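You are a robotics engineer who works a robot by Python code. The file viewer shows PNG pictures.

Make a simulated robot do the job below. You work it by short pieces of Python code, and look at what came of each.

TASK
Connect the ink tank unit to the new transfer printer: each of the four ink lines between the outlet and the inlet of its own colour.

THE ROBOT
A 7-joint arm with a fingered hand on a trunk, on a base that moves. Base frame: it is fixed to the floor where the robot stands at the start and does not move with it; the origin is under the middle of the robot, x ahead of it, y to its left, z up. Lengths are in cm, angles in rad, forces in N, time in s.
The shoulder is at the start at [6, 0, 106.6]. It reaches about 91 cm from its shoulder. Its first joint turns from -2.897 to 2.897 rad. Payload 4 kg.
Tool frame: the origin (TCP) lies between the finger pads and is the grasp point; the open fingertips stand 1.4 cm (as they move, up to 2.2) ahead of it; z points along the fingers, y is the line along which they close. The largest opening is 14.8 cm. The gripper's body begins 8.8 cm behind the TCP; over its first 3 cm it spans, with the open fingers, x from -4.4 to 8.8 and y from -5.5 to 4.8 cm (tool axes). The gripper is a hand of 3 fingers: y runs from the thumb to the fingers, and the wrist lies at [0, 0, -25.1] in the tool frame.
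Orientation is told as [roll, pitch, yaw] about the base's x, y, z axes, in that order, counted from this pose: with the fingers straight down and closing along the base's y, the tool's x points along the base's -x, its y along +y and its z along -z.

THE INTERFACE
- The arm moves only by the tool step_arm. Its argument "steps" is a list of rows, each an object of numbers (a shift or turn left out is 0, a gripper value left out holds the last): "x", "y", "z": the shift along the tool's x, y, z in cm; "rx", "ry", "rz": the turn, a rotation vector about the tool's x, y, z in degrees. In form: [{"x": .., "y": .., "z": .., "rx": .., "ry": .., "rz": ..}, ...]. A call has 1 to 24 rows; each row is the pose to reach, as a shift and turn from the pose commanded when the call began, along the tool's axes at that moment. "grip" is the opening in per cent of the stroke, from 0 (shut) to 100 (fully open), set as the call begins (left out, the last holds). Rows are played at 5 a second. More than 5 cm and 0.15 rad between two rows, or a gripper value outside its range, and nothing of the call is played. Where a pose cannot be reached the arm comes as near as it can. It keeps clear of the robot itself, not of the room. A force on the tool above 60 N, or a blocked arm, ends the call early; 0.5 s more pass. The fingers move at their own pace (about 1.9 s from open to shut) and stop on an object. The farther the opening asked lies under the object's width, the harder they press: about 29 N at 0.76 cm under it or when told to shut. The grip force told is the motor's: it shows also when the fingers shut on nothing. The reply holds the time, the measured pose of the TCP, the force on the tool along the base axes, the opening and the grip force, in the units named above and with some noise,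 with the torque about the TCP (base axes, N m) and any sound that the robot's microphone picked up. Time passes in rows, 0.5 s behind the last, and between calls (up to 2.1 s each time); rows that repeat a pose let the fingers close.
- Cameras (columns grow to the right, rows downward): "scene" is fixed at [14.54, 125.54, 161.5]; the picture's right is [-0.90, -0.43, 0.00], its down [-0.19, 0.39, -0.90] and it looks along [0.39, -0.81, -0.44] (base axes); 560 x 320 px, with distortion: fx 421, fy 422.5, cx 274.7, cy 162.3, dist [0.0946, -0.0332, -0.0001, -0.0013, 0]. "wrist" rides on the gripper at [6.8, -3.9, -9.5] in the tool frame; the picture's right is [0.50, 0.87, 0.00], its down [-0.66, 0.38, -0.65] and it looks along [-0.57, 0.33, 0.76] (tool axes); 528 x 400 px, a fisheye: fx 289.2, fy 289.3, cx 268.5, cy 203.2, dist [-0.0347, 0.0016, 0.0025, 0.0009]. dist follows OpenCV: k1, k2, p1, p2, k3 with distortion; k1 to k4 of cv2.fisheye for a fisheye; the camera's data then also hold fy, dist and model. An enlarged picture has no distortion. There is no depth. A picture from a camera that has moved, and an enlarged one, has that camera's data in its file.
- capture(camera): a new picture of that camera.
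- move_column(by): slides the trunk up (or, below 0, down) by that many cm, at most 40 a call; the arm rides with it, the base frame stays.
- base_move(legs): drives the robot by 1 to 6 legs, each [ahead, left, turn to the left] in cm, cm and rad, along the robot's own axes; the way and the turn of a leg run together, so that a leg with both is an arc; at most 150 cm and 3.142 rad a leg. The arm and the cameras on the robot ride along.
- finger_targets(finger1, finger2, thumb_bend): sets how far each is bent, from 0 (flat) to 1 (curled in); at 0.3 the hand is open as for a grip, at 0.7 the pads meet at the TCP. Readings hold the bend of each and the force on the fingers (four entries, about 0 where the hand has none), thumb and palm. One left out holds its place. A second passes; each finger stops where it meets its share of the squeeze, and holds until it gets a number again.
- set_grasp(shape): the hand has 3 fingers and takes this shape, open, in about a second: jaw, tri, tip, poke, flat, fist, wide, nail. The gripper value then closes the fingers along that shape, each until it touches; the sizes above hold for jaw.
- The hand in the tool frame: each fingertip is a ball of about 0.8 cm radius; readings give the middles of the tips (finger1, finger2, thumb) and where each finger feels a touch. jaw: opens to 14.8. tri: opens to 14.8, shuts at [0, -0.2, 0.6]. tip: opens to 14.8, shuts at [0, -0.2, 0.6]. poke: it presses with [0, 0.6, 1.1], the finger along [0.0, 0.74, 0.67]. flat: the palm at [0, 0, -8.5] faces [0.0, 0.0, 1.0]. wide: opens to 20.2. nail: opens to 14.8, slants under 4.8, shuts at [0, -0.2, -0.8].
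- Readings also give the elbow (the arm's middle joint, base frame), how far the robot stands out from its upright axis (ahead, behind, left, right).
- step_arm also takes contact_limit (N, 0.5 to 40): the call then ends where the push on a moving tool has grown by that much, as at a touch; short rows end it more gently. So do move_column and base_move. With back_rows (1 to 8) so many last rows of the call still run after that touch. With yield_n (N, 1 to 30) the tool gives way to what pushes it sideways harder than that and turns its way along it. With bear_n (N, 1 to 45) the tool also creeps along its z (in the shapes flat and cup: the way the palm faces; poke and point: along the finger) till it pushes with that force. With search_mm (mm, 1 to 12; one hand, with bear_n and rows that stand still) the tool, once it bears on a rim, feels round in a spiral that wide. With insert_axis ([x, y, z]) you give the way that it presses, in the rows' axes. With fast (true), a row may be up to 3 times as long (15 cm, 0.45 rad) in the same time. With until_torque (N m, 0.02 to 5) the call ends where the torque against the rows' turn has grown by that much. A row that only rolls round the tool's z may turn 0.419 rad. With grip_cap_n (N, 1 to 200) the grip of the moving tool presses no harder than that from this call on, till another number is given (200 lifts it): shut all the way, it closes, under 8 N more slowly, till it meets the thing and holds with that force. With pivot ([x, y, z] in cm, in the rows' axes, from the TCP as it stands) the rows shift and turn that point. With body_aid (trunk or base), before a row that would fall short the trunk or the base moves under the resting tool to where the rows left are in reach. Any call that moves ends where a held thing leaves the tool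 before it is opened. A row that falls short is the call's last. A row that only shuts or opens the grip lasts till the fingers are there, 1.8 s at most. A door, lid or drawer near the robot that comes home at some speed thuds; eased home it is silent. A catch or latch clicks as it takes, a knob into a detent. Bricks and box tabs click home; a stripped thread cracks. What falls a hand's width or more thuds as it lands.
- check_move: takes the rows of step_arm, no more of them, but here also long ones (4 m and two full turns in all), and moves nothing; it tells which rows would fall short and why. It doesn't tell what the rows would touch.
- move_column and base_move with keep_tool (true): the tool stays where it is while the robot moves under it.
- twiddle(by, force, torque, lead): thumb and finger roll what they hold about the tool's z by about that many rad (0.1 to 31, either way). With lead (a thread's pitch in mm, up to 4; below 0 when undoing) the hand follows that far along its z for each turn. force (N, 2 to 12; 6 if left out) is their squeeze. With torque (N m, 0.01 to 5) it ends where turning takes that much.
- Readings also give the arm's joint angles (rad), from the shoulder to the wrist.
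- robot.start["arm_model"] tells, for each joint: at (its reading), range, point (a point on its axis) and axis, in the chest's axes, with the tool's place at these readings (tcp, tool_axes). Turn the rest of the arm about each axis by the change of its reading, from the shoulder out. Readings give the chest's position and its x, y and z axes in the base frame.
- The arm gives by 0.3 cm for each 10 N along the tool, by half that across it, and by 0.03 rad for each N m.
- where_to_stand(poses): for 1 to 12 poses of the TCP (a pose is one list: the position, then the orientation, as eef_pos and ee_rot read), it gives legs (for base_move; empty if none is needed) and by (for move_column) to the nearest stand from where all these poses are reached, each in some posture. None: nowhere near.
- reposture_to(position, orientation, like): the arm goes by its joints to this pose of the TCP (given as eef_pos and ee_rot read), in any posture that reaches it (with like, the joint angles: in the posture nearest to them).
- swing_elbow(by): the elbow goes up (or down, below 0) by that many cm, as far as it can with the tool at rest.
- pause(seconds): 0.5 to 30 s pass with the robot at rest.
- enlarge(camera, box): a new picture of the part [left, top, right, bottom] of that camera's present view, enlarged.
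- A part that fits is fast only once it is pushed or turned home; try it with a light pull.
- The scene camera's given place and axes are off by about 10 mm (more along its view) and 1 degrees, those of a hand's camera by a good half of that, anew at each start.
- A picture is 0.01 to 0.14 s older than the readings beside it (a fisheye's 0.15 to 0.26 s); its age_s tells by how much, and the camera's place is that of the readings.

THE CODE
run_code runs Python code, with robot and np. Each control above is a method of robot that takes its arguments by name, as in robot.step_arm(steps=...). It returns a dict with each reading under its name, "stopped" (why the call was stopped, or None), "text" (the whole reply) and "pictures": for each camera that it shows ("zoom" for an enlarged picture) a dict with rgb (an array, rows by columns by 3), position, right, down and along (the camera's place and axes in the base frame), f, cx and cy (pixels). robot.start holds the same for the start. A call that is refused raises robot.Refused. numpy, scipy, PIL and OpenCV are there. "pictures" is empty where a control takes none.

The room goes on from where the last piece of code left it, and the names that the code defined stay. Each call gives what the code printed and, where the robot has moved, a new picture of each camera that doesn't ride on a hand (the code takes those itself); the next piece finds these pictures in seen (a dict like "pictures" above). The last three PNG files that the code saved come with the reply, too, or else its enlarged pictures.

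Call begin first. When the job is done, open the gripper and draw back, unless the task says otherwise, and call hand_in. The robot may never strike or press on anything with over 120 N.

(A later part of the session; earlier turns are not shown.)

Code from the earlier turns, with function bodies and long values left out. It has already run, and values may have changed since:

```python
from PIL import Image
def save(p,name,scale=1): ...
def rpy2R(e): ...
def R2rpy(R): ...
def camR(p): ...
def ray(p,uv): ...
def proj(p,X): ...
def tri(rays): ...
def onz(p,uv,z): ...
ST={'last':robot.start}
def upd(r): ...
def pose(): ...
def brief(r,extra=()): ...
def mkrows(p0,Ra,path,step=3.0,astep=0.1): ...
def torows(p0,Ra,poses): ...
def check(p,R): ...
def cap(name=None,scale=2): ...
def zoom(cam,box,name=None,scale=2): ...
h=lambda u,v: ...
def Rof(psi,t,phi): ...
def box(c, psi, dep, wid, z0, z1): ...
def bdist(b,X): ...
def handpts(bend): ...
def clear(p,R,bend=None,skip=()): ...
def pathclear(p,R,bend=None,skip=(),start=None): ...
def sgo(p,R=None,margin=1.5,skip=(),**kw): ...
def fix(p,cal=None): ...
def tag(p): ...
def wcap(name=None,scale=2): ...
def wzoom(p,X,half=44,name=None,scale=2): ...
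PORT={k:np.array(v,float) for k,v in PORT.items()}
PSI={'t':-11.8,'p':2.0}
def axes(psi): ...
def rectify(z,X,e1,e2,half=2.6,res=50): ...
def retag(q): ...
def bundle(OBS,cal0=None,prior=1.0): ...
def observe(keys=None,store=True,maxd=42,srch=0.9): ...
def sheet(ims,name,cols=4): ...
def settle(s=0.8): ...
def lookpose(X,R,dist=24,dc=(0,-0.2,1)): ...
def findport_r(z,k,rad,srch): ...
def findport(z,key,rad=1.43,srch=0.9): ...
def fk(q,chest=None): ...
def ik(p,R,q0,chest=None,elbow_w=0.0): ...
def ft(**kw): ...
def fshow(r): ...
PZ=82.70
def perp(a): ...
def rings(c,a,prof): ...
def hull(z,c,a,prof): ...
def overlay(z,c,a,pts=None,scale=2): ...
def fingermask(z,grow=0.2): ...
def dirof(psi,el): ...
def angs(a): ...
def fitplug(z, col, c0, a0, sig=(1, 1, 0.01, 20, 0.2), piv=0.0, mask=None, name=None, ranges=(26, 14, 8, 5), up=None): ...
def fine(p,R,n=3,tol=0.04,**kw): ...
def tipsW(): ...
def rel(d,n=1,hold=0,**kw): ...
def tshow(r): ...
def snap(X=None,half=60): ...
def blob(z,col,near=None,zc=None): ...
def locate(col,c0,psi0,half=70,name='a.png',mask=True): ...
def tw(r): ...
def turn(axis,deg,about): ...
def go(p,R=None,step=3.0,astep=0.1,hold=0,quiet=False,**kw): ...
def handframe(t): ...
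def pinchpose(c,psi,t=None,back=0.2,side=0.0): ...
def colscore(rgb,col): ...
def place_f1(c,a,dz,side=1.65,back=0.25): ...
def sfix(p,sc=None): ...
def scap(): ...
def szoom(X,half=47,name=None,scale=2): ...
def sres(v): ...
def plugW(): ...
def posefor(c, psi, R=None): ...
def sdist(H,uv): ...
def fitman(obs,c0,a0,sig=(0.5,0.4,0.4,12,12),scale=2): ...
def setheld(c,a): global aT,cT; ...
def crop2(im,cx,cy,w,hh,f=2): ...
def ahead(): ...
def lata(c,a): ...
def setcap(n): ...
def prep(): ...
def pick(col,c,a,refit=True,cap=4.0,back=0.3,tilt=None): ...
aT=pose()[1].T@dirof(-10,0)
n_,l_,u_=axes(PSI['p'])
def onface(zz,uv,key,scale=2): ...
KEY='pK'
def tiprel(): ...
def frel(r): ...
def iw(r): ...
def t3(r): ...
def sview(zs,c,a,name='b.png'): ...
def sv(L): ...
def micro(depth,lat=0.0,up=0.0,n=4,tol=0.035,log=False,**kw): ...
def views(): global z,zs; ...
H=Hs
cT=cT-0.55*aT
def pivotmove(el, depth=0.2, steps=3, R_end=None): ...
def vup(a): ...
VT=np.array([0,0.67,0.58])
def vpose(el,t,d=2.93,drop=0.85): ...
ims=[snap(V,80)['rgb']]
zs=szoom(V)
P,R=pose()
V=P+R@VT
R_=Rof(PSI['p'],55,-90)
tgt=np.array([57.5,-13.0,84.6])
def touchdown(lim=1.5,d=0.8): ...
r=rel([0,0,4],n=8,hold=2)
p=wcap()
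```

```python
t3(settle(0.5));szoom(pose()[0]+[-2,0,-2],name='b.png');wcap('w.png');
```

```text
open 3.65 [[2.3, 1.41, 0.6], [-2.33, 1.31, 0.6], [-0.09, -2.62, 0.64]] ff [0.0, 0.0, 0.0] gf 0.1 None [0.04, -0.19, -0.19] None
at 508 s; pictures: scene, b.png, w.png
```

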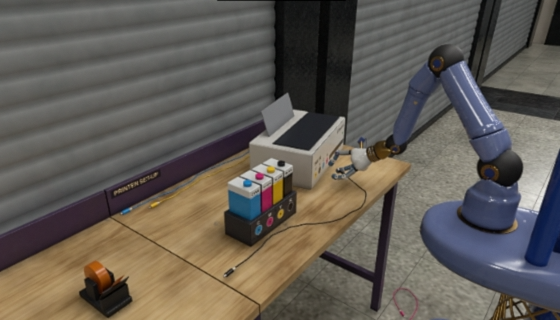

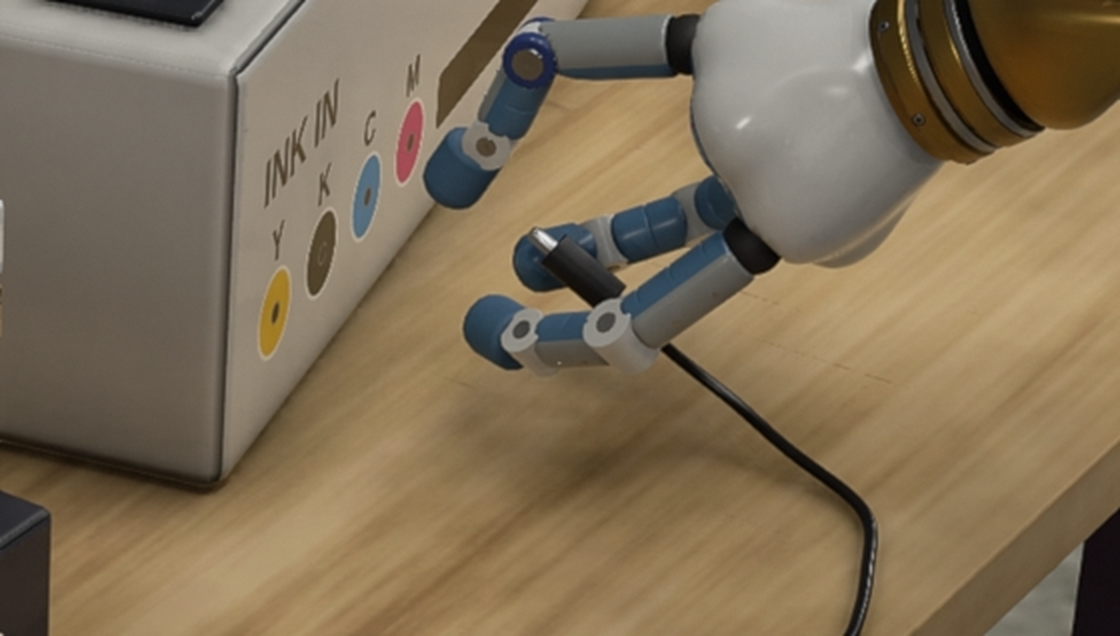

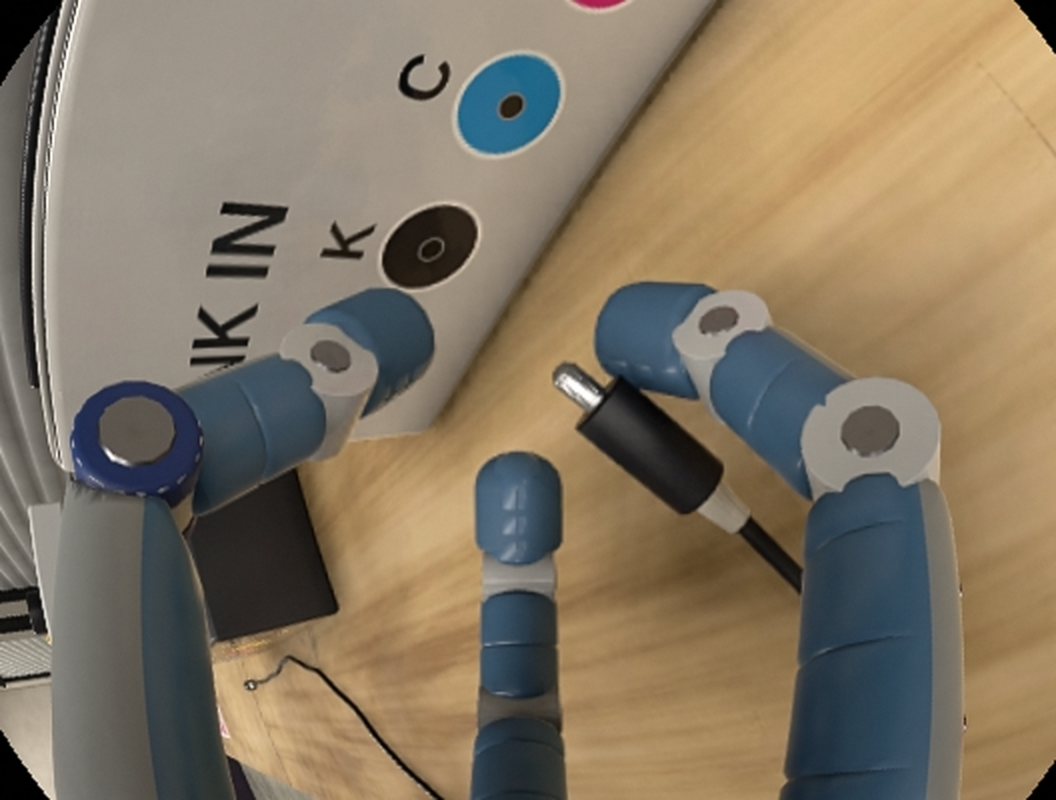

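```python
r=rel([0,0,-3.0],n=8,hold=1);r=rel([0.5,-1.2,0.0],n=6,hold=3,grip=32);t3(r)
r=rel([0,0,4.5],n=9,hold=2);settle()
szoom(pose()[0]+[-2,0,-3],name='b.png')
cK,aK=locate('K',np.array([56,-13,PZ]),0,half=80,name='v0.png')
```

```text
open 4.73 [[2.75, 1.59, 0.64], [-2.84, 1.61, 0.6], [0.02, -3.14, 0.58]] ff [0.1, 0.0, 0.0] gf 0.0 None [-0.21, -0.17, -0.1] None
fit [55.33 -3.42 82.7 ] [-40.63   0.  ] dx [ 0.1  -0.42  0.   -1.3   0.  ] n 26 med 0.27
at 515 s; pictures: scene, b.png, v0.png
```

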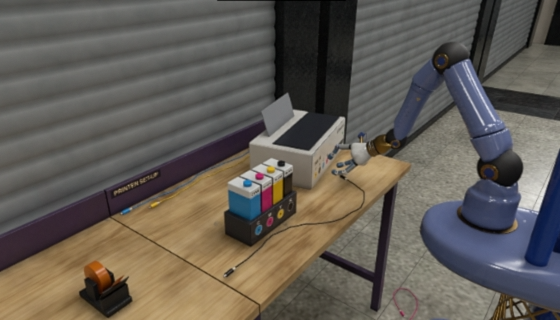

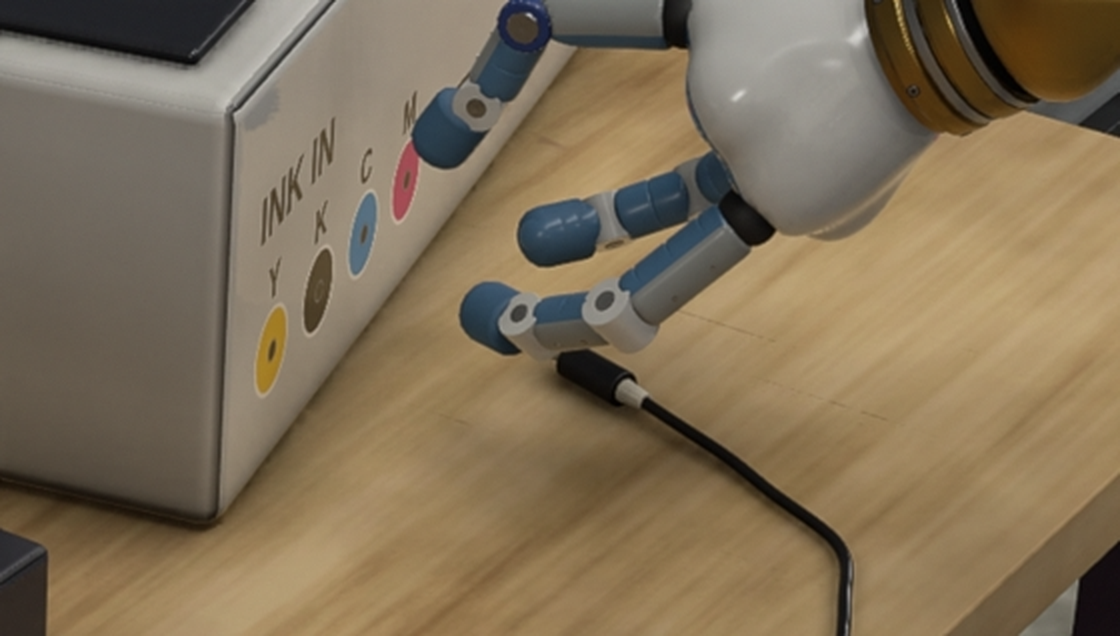

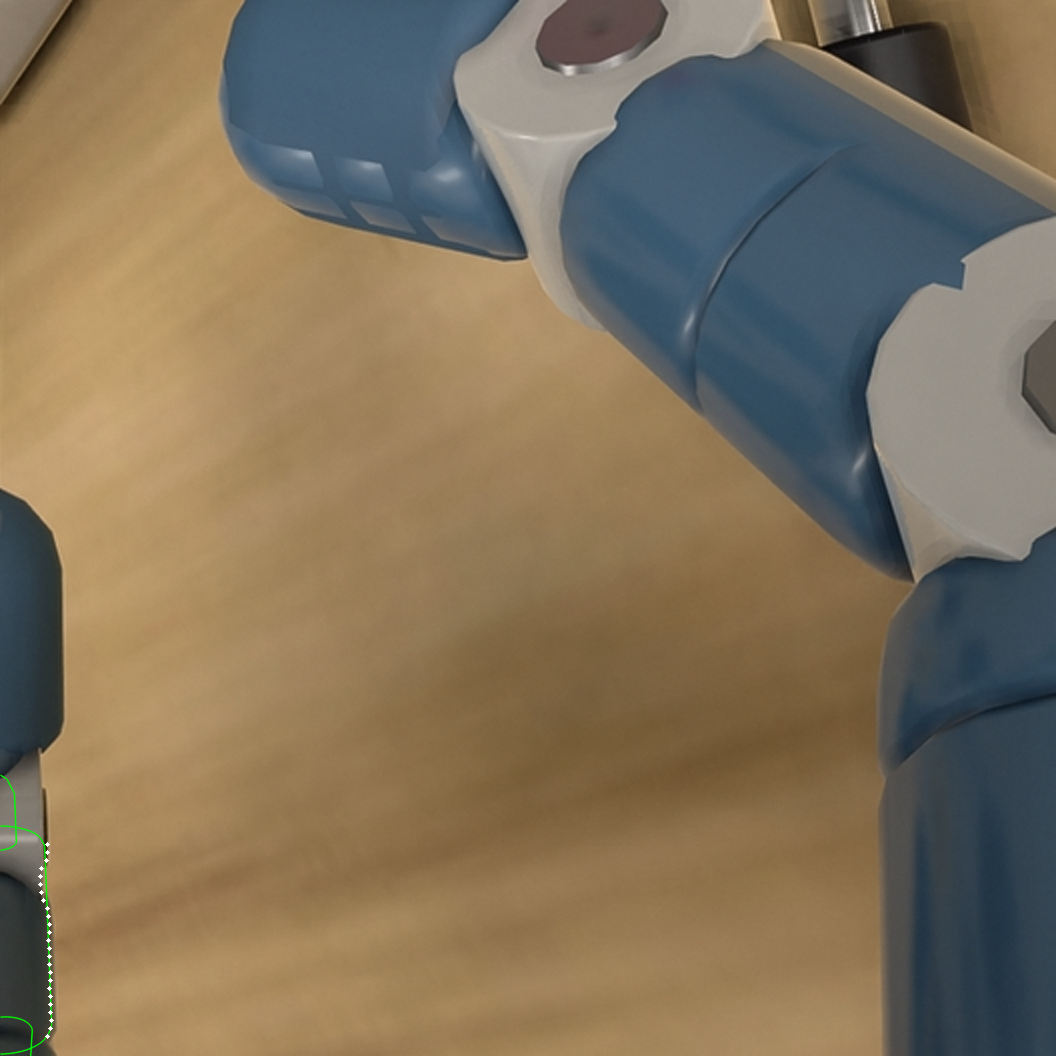

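```python
zs=szoom(pose()[0]+[-2,0,-3]);A_=onz(zs,h(566,366),PZ);B_=onz(zs,h(620,388),PZ);print(A_,B_)
cK=(A_+B_)/2
TILT=45;PHI=-90
def viewplug(col,c,psi,dist=17,name='v0.png',t=None):
    R=Rof(psi,t or TILT,PHI);P=lookpose(c,R,dist,dc=(0,-0.27,1));r=sgo(P,R,quiet=True);settle(0.6)
    return locate(col,c,psi,half=62,name=name,mask=False)
r=upd(robot.step_arm(steps=[{}]*6,grip=20))
sgo(pose()[0]+[-2,0,2],quiet=True)
cK,aK=viewplug('K',cK,-25);print(ST['last']['joint angles'])
```

```text
[ 56.72 -17.93  82.7 ] [ 54.63 -17.26  82.7 ]
fit [ 55.46 -18.05  82.7 ] [-26.35   0.01] dx [-0.19 -0.04  0.    6.02  0.01] n 94 med 2.78
[-0.407, 0.555, -0.738, 2.412, 2.866, 0.49, 0.63]
at 520 s; pictures: scene, v0.png
```

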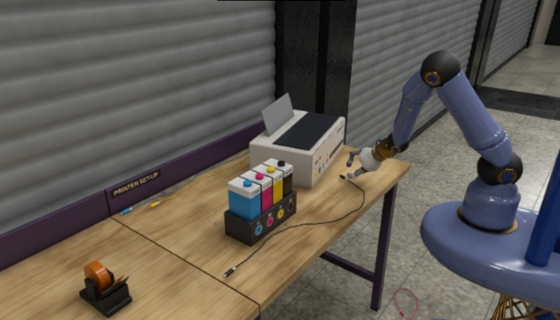

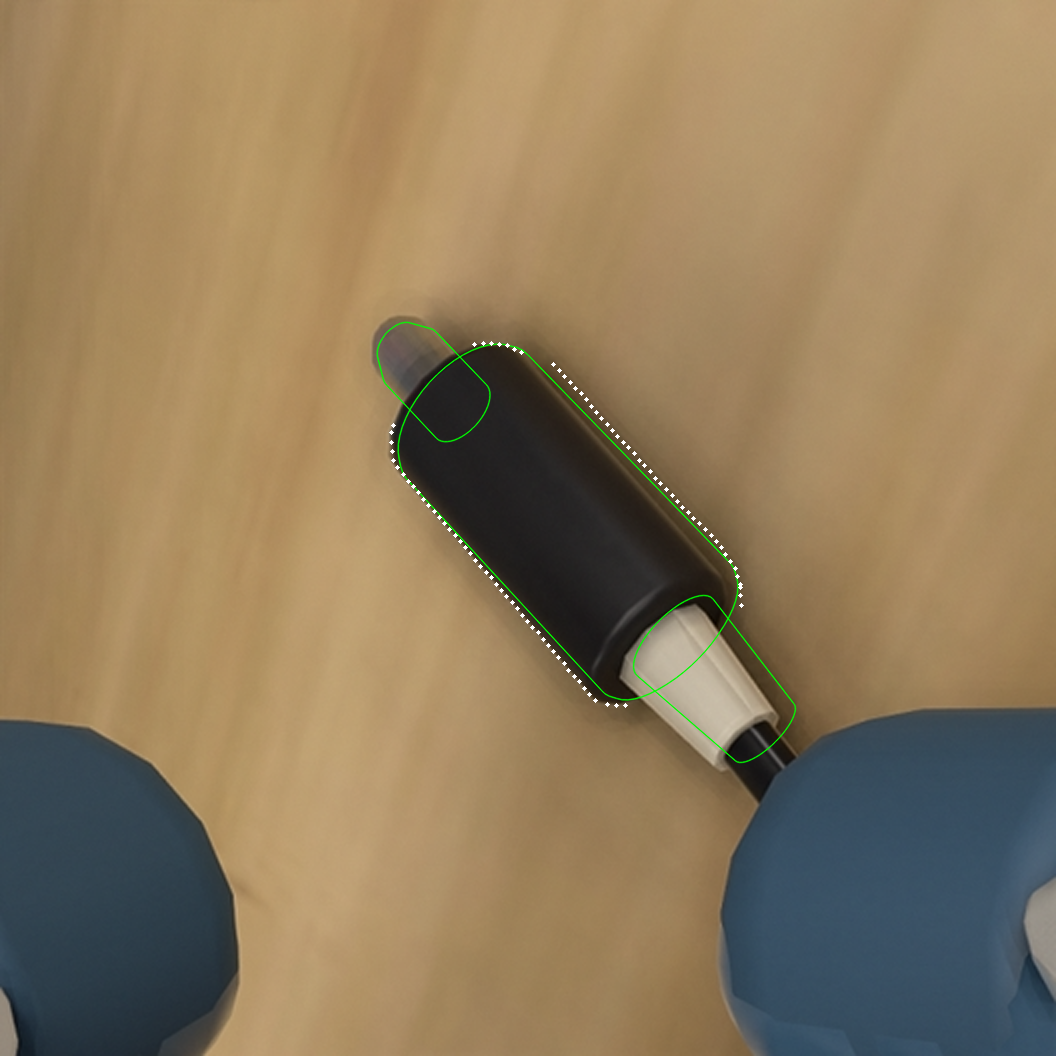

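```python
PAIR=np.array([0,0.5,0.58])
def grip(g,n=6,**kw): return upd(robot.step_arm(steps=[{}]*n,grip=g,**kw))
def pw(c,a):
    lat=np.cross([0,0,1.],a);T=tipsW();r=ST['last'];print('   open',r['opening'],'lat',(T-c)@lat,'along',(T-c)@a,'up',T[:,2]-c[2],'ff',[r['finger forces'][i] for i in (0,1,4)],'F',r.get('mean force'))
def pick2(c,a,s=-1.85,cap=6.0,t=None,stages=(9,4.5)):
    psi=angs(a)[0];R=Rof(psi,t or TILT,PHI);P=c+s*a+[0,0,0.2]-R@PAIR
    setcap(200);grip(16)
    sgo(P+[0,0,3],R,margin=0.0,quiet=True);fine(P+[0,0,0.8],R,tol=0.07);pw(c,a)
    ims=[snap(c,70)['rgb']]
    for g in stages:
        touchdown(1.5,0.8);pw(c,a);grip(g);pw(c,a)
    touchdown(2.5,0.5);pw(c,a);ims.append(snap(c,70)['rgb'])
    grip(0,10,grip_cap_n=cap);settle(0.7);pw(c,a);ims.append(snap(c,70)['rgb'])
    setheld(c,a)
    r=rel([0,0,1.5],n=6,hold=2);t3(r);ims.append(snap(plugW()[0],70)['rgb'])
    sheet(ims,'a.png',2)
aK=dirof(-28,0);cK=cK+np.array([0.04,0.04,0])
pick2(cK,aK);zs=szoom(plugW()[0]);sview(zs,*plugW())
```

```text
open 2.34 lat [-1.72  1.7   0.03] along [-2.01 -2.04  0.1 ] up [0.57 0.61 2.75] ff [0.0, 0.0, 0.0] F [0.04, -0.18, 0.38]
  touchdown: stopped in row 13: the force on the tool [-0.3, -0.1, 0.3]
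   open 2.32 lat [-1.7   1.71  0.02] along [-1.87 -1.91  0.18] up [0.11 0.16 2.22] ff [1.5, 0.1, 0.0] F [-0.14, 0.36, 1.25]
   open 1.16 lat [-1.26  1.27 -0.06] along [-1.79 -1.76 -0.28] up [0.18 0.08 1.65] ff [0.0, 0.1, 0.0] F [-0.04, 0.06, 0.21]
  touchdown: stopped in row 3: the force on the tool  [-1.0, 1.0, -0.3]
   open 1.24 lat [-1.37  1.21 -0.1 ] along [-1.79 -1.94 -0.39] up [0.35 0.38 1.69] ff [0.1, 0.1, 0.0] F [0.21, -0.17, 0.05]
   open 0.68 lat [-1.    0.89 -0.05] along [-1.69 -1.79 -0.54] up [0.38 0.4  1.56] ff [0.3, 0.2, 0.1] F [-0.15, 0.03, 0.12]
  touchdown: stopped in row 8: the force on the tool  [-0.3, 0.0, 1.5]
   open 0.63 lat [-1.07  0.95 -0.07] along [-1.9  -1.8  -0.64] up [0.02 0.12 1.28] ff [1.1, 1.6, 0.0] F [-0.08, 0.88, 1.95]
   open 0.17 lat [-0.78  0.74 -0.06] along [-1.71 -1.83 -0.95] up [0.33 0.36 1.03] ff [4.4, 4.4, 0.1] F [-0.48, 0.21, 3.52]
in hand [-0.06 -0.66  2.03] [-0.   -0.7   0.71]
open 0.07 [[0.67, 0.39, 0.58], [-0.65, 0.31, 0.64], [0.02, -0.72, 0.49]] ff [0.0, 0.0, 0.0] gf 6.6 None None stopped in row 4: the held thing left the tool; the commanded pose is now the measured one
at 541 s; pictures: scene, a.png, b.png
```

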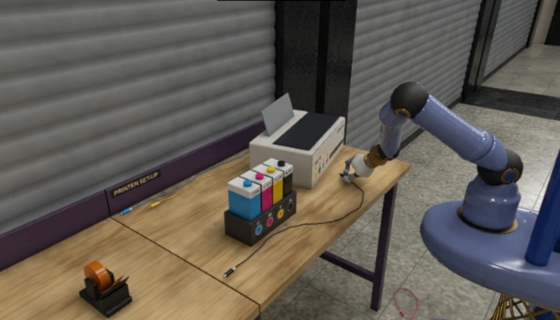

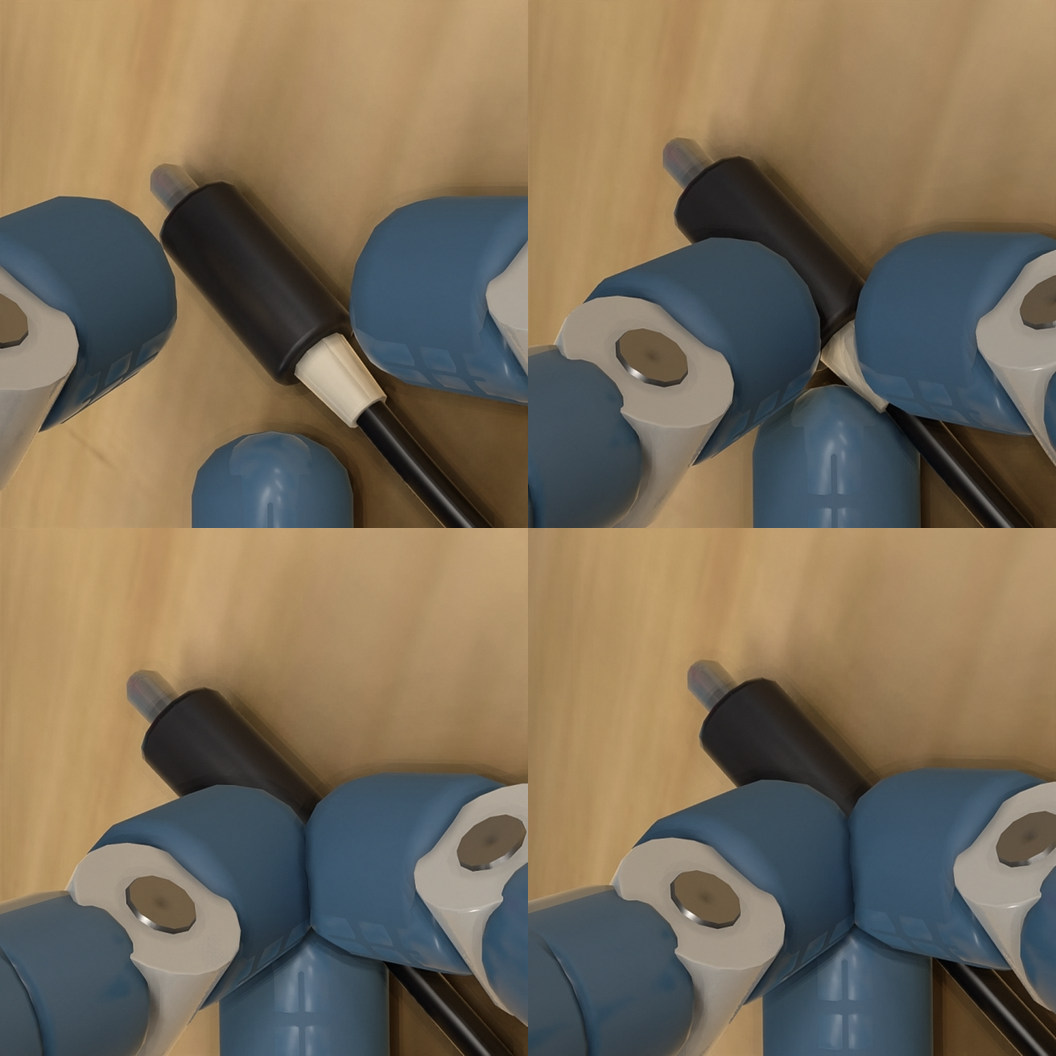

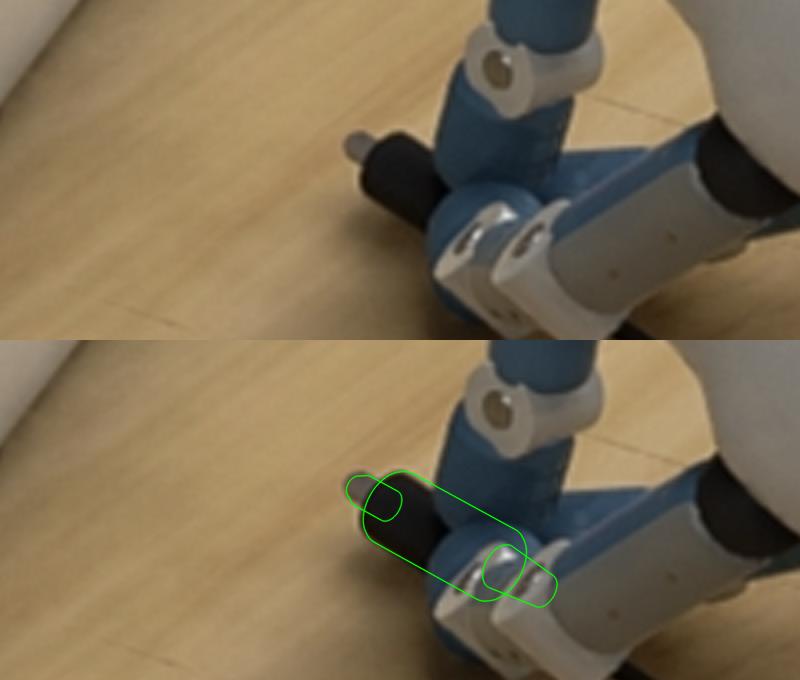

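```python
print(plugW(),tipsW())
r=rel([0,0,1.5],n=6,hold=2);t3(r);z=snap(plugW()[0],70);Image.fromarray(overlay(z,*plugW())).save('v0.png');zs=szoom(plugW()[0]);sview(zs,*plugW())
```

```text
(array([ 55.71, -18.05,  83.21]), array([ 0.88, -0.47, -0.  ])) [[ 53.81 -17.86  83.48]
 [ 54.51 -16.75  83.5 ]
 [ 54.75 -17.63  84.33]]
open 0.07 [[0.67, 0.39, 0.58], [-0.65, 0.31, 0.64], [0.02, -0.72, 0.49]] ff [0.1, 0.0, 0.1] gf 5.8 None [-0.31, 0.21, 0.12] None
at 543 s; pictures: scene, v0.png, b.png
```

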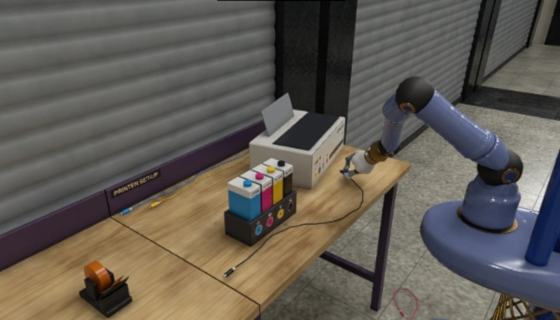

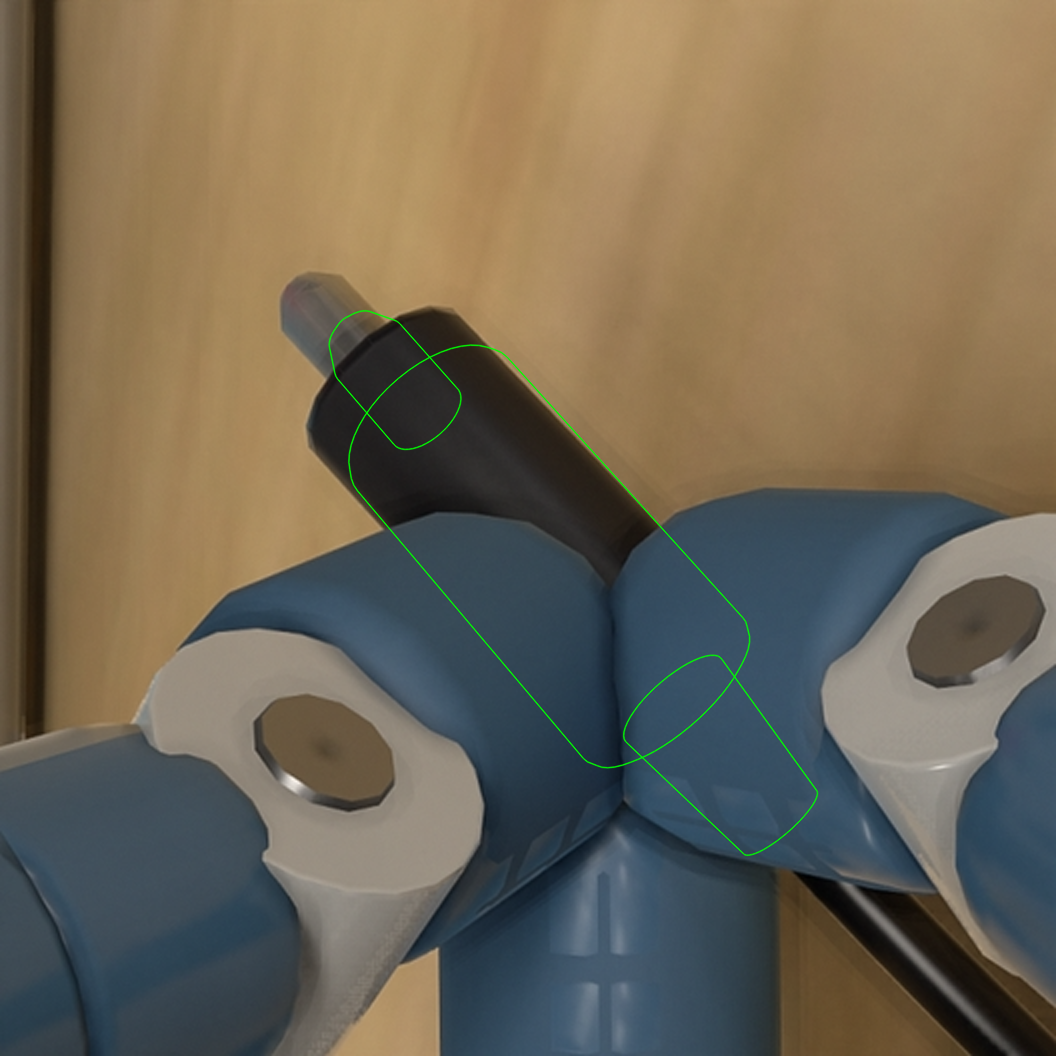

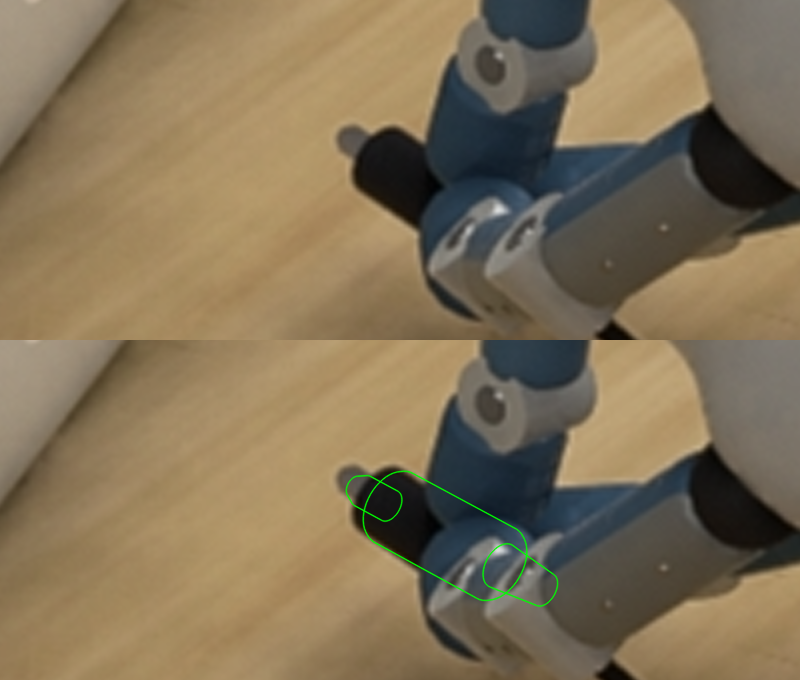

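```python
cT=cT+0.3*aT
r=sgo(*posefor(H-n_*(2.23+3)+[0,-2,0],-10),step=0.7,astep=0.04,margin=0.3,quiet=True);t3(r)
r=sgo(*posefor(H-n_*(2.23+1.0),PSI['p']),step=0.7,astep=0.04,margin=0.3,quiet=True);t3(settle(0.7));print(r['joint angles'])
views()
```

```text
open 0.06 [[0.7, 0.38, 0.52], [-0.65, 0.31, 0.64], [0.02, -0.72, 0.49]] ff [0.1, 0.1, 0.0] gf 5.8 None None None
open 0.06 [[0.7, 0.38, 0.52], [-0.65, 0.31, 0.64], [0.02, -0.72, 0.49]] ff [0.0, 0.0, 0.1] gf 5.9 None [-0.03, -0.06, -0.05] None
[-0.374, 0.761, -0.874, 2.19, 2.203, 0.819, 0.951]
at 547 s; pictures: scene, v0.png, b.png
```

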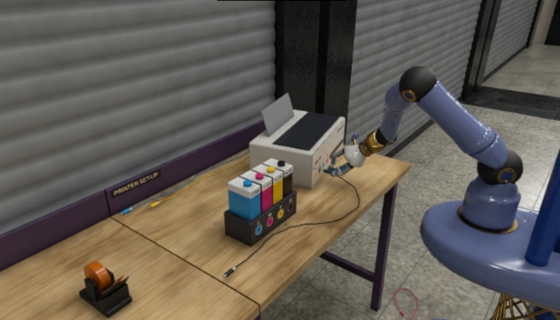

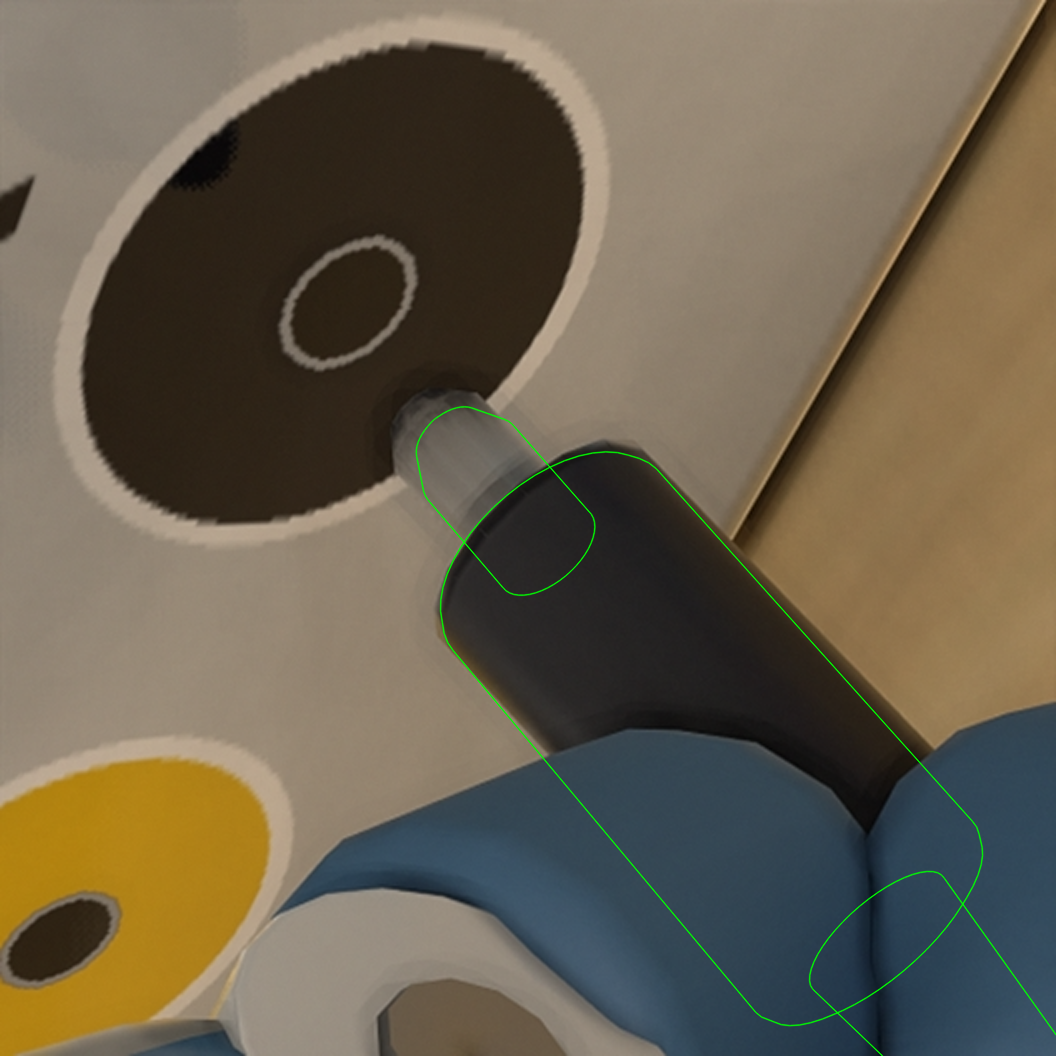

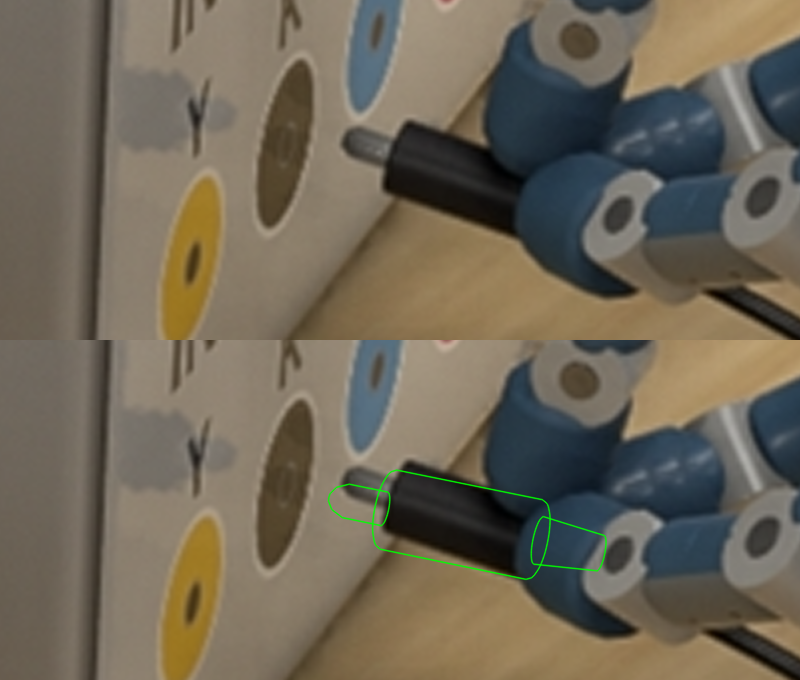

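```python
c,a=fitman([(z,'P',[(391,430),(405,403),(440,388),(477,393),(543,462),(396,472),(460,545)],2),(z,'B',[(605,440),(640,447),(740,545),(932,748),(437,605),(440,640),(548,750)],2),(zs,'tip',sv((343,139)),2),(zs,'B',sv([(408,122),(384,185),(510,232),(485,148)]),2)],*plugW())
setheld(c,a);H=onface(z,(348,303),'pK');print(H-PORT['pK'],onface(zs,sv((285,144)),'pK')-PORT['pK'])
go(*posefor(H-n_*(2.23+0.6),PSI['p']),step=0.3,astep=0.03,quiet=True,hold=2);micro(-0.3);iw(ST['last']);views()
```

```text
fit [ 60.48 -12.41  86.6 ] [-0.54  7.93] dx [-0.07  0.11  0.05  2.33  7.88] rms 0.57 sd [0.05 0.04 0.06 0.98 1.42]
in hand [ 0.05 -0.86  2.16] [ 0.04 -0.79  0.61]
[ 0.   -0.04  0.08] [-0.    0.15  0.06]
tip [-0.33  0.14 -0.21] F [-0.24  0.36  0.01] ff [0.0, 0.0, 0.1] [[0.7, 0.38, 0.52], [0.02, -0.72, 0.49]] None []
at 553 s; pictures: scene, v0.png, b.png
```

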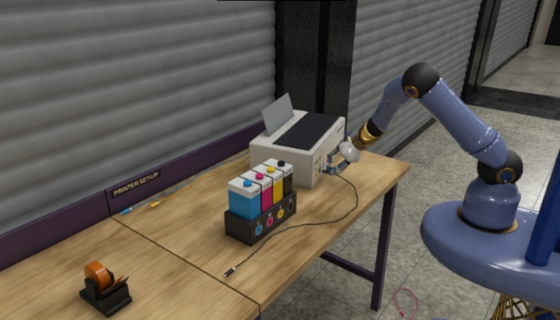

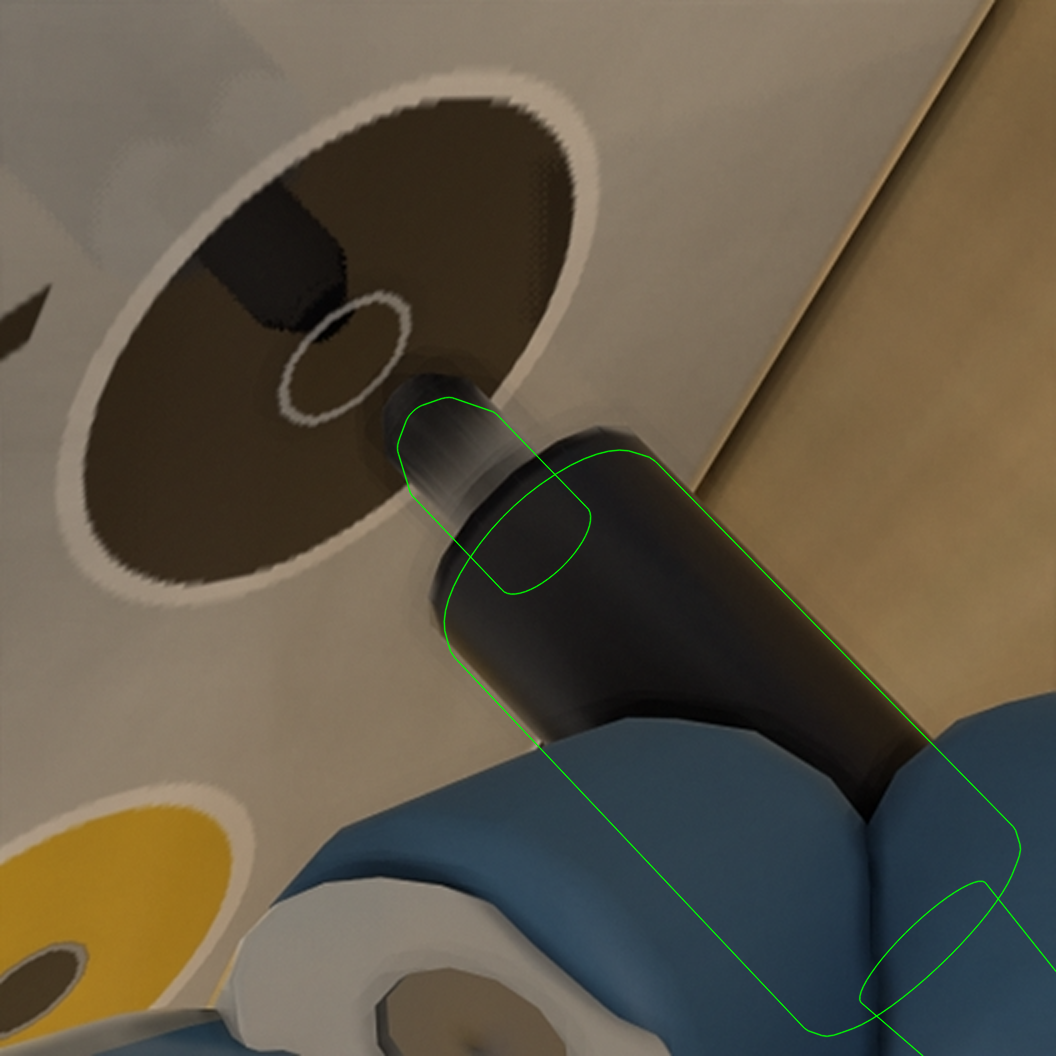

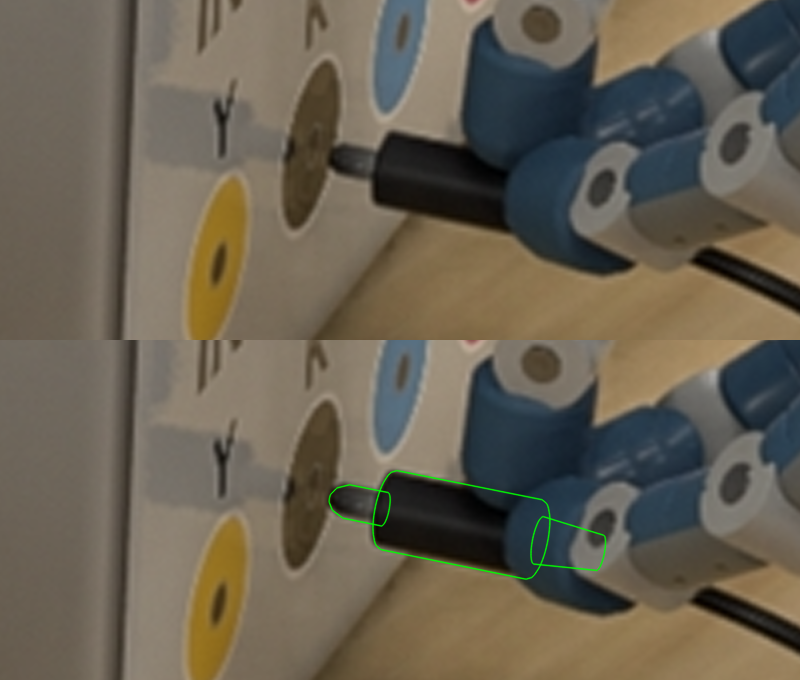

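```python
H=onface(z,(345,358),'pK');print(H-PORT['pK'],onface(z,(365,350),'pK')-H)
def fwd(depth,gain=0.7,lat=0.0,up=0.0,**kw):
    nn,l,u=axes(PSI[KEY[0]]);e=np.array([depth,lat,up])-tiprel()
    r=rel(max(e[0],0.05)*nn+gain*(e[1]*l+e[2]*u),n=max(2,int(abs(e[0])/0.1)),hold=3,**kw);iw(r);return r
rel(-1.2*n_,n=4,hold=2)
for d in [-1.0,-0.65,-0.35,-0.1,0.15,0.35]:
    r=fwd(d)
    if r['stopped'] or frel(r)[0]<-2.0:break
views()
```

```text
[ 0.   -0.    0.12] [ 0.   -0.04 -0.11]
tip [-1.21  0.04 -0.11] F [ 0.25 -0.04  0.05] ff [0.0, 0.0, 0.1] [[0.7, 0.38, 0.52], [0.02, -0.72, 0.49]] None []
tip [-0.54  0.   -0.02] F [-0.18 -0.27 -0.1 ] ff [0.0, 0.1, 0.1] [[0.7, 0.38, 0.52], [0.02, -0.72, 0.49]] None []
tip [-0.31  0.07  0.16] F [ 0.06 -0.17 -0.13] ff [0.0, 0.0, 0.0] [[0.7, 0.38, 0.52], [0.02, -0.72, 0.49]] None []
tip [-0.17 -0.1  -0.13] F [-0.25  0.14  0.13] ff [0.0, 0.0, 0.0] [[0.7, 0.38, 0.52], [0.02, -0.72, 0.49]] None []
tip [ 0.13  0.07 -0.1 ] F [-2.56  0.11 -0.47] ff [0.1, 0.0, 0.0] [[0.75, 0.41, 0.67], [0.06, -0.62, 0.47]] None []
at 561 s; pictures: scene, v0.png, b.png
```

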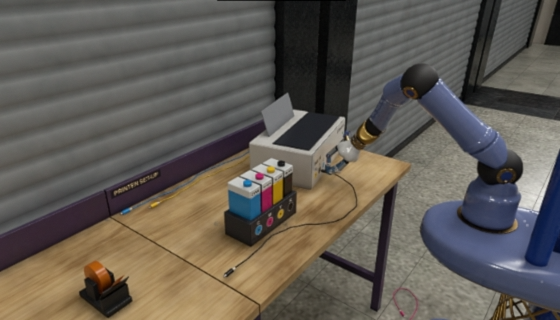

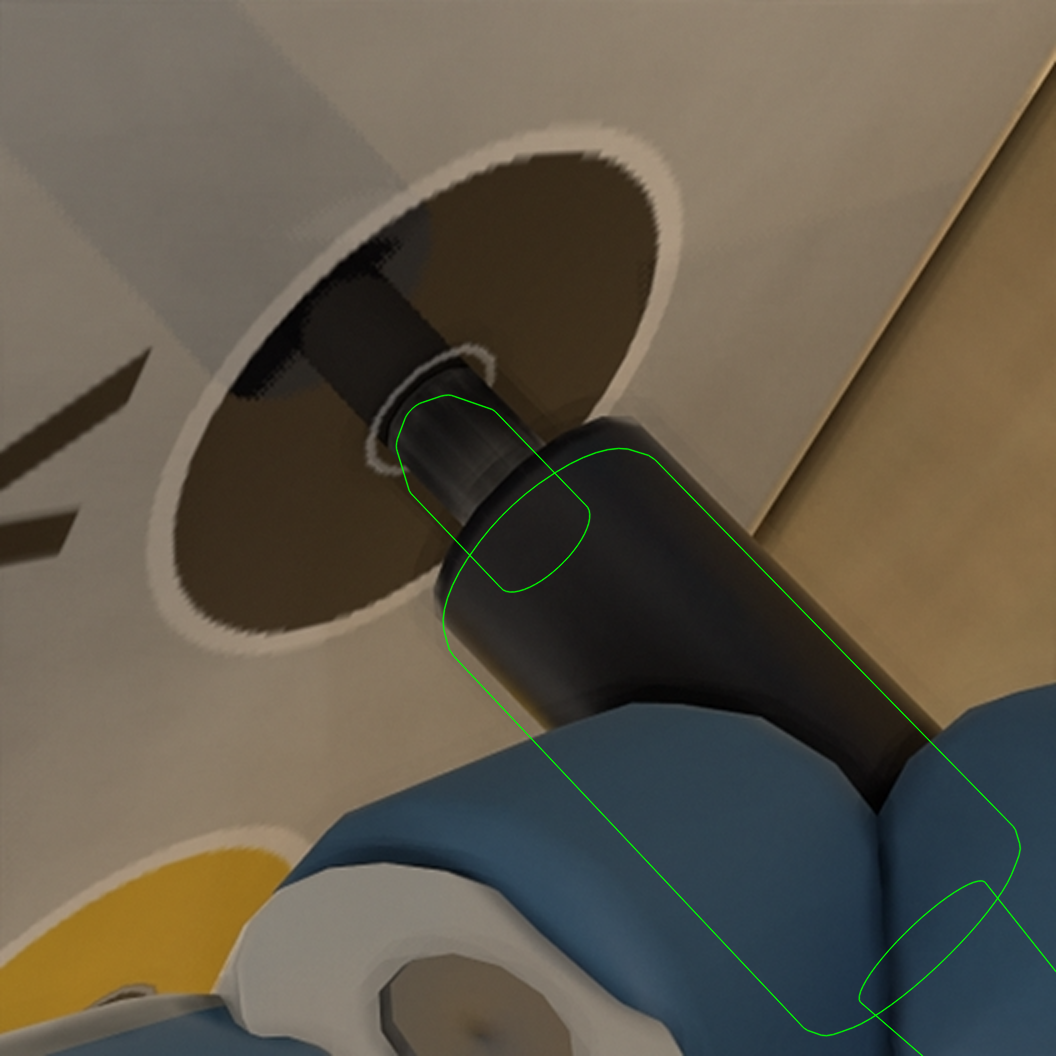

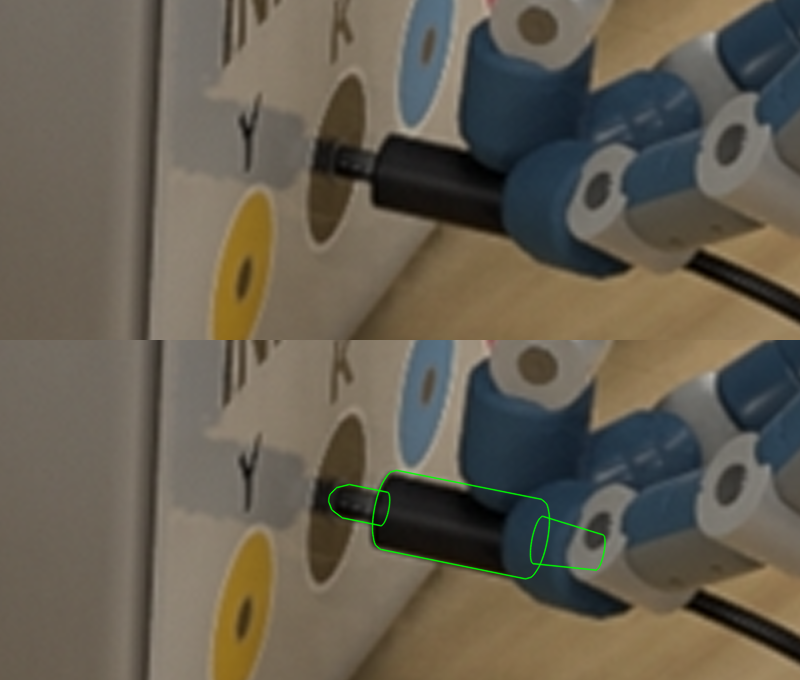

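```python
t3(grip(0,6,grip_cap_n=12.0))
def last(r): return [s for s in r['text'].split('\n') if s.split(':')[0] not in r and not s.startswith('joints allow')]
for d in [0.3,0.45,0.6,0.75,0.9,1.05,1.2]:
    r=fwd(d,gain=0.4);print('   ',last(r),r.get('sound'))
    if r['stopped'] or frel(r)[0]<-14:break
views()
```

```text
open 0.0 [[0.75, 0.41, 0.67], [-0.71, 0.44, 0.65], [0.01, -0.58, 0.4]] ff [12.0, 0.0, 0.0] gf 12.1 [[0.3, 0.44, 0.96], None, None] [-2.44, 0.1, 0.12] None
tip [ 0.29 -0.06  0.13] F [-3.62  0.26 -0.22] ff [12.5, 0.0, 0.1] [[0.75, 0.41, 0.67], [0.01, -0.58, 0.4]] None []
    [] None
tip [ 0.37  0.04 -0.05] F [-4.78 -0.88 -0.36] ff [0.0, 10.4, 0.0] [[0.69, 0.5, 0.55], [-0.05, -0.38, 0.41]] None []
    [] None
tip [ 0.54 -0.08 -0.12] F [-6.59  0.18  0.07] ff [0.1, 11.1, 0.0] [[0.69, 0.5, 0.55], [-0.05, -0.38, 0.41]] None []
    [] None
tip [ 0.71 -0.07  0.04] F [-10.21  -0.32   0.16] ff [0.0, 12.8, 0.1] [[0.75, 0.67, 0.62], [-0.05, -0.38, 0.41]] None []
    [] None
tip [ 0.9  -0.01  0.04] F [-9.58 -0.22  0.08] ff [16.4, 12.0, 0.0] [[0.75, 0.67, 0.62], [0.03, -0.27, 0.41]] None []
    [] None
tip [ 0.96  0.09 -0.03] F [-9.24 -0.62  0.02] ff [16.3, 12.1, 0.0] [[0.75, 0.67, 0.62], [0.03, -0.27, 0.41]] None ['heard: snap']
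    [] None
tip [ 1.18 -0.07  0.06] F [-11.88  -0.65   0.97] ff [17.8, 13.1, 0.0] [[0.75, 0.67, 0.62], [0.03, -0.27, 0.41]] None []
    [] None
at 570 s; pictures: scene, v0.png, b.png
```

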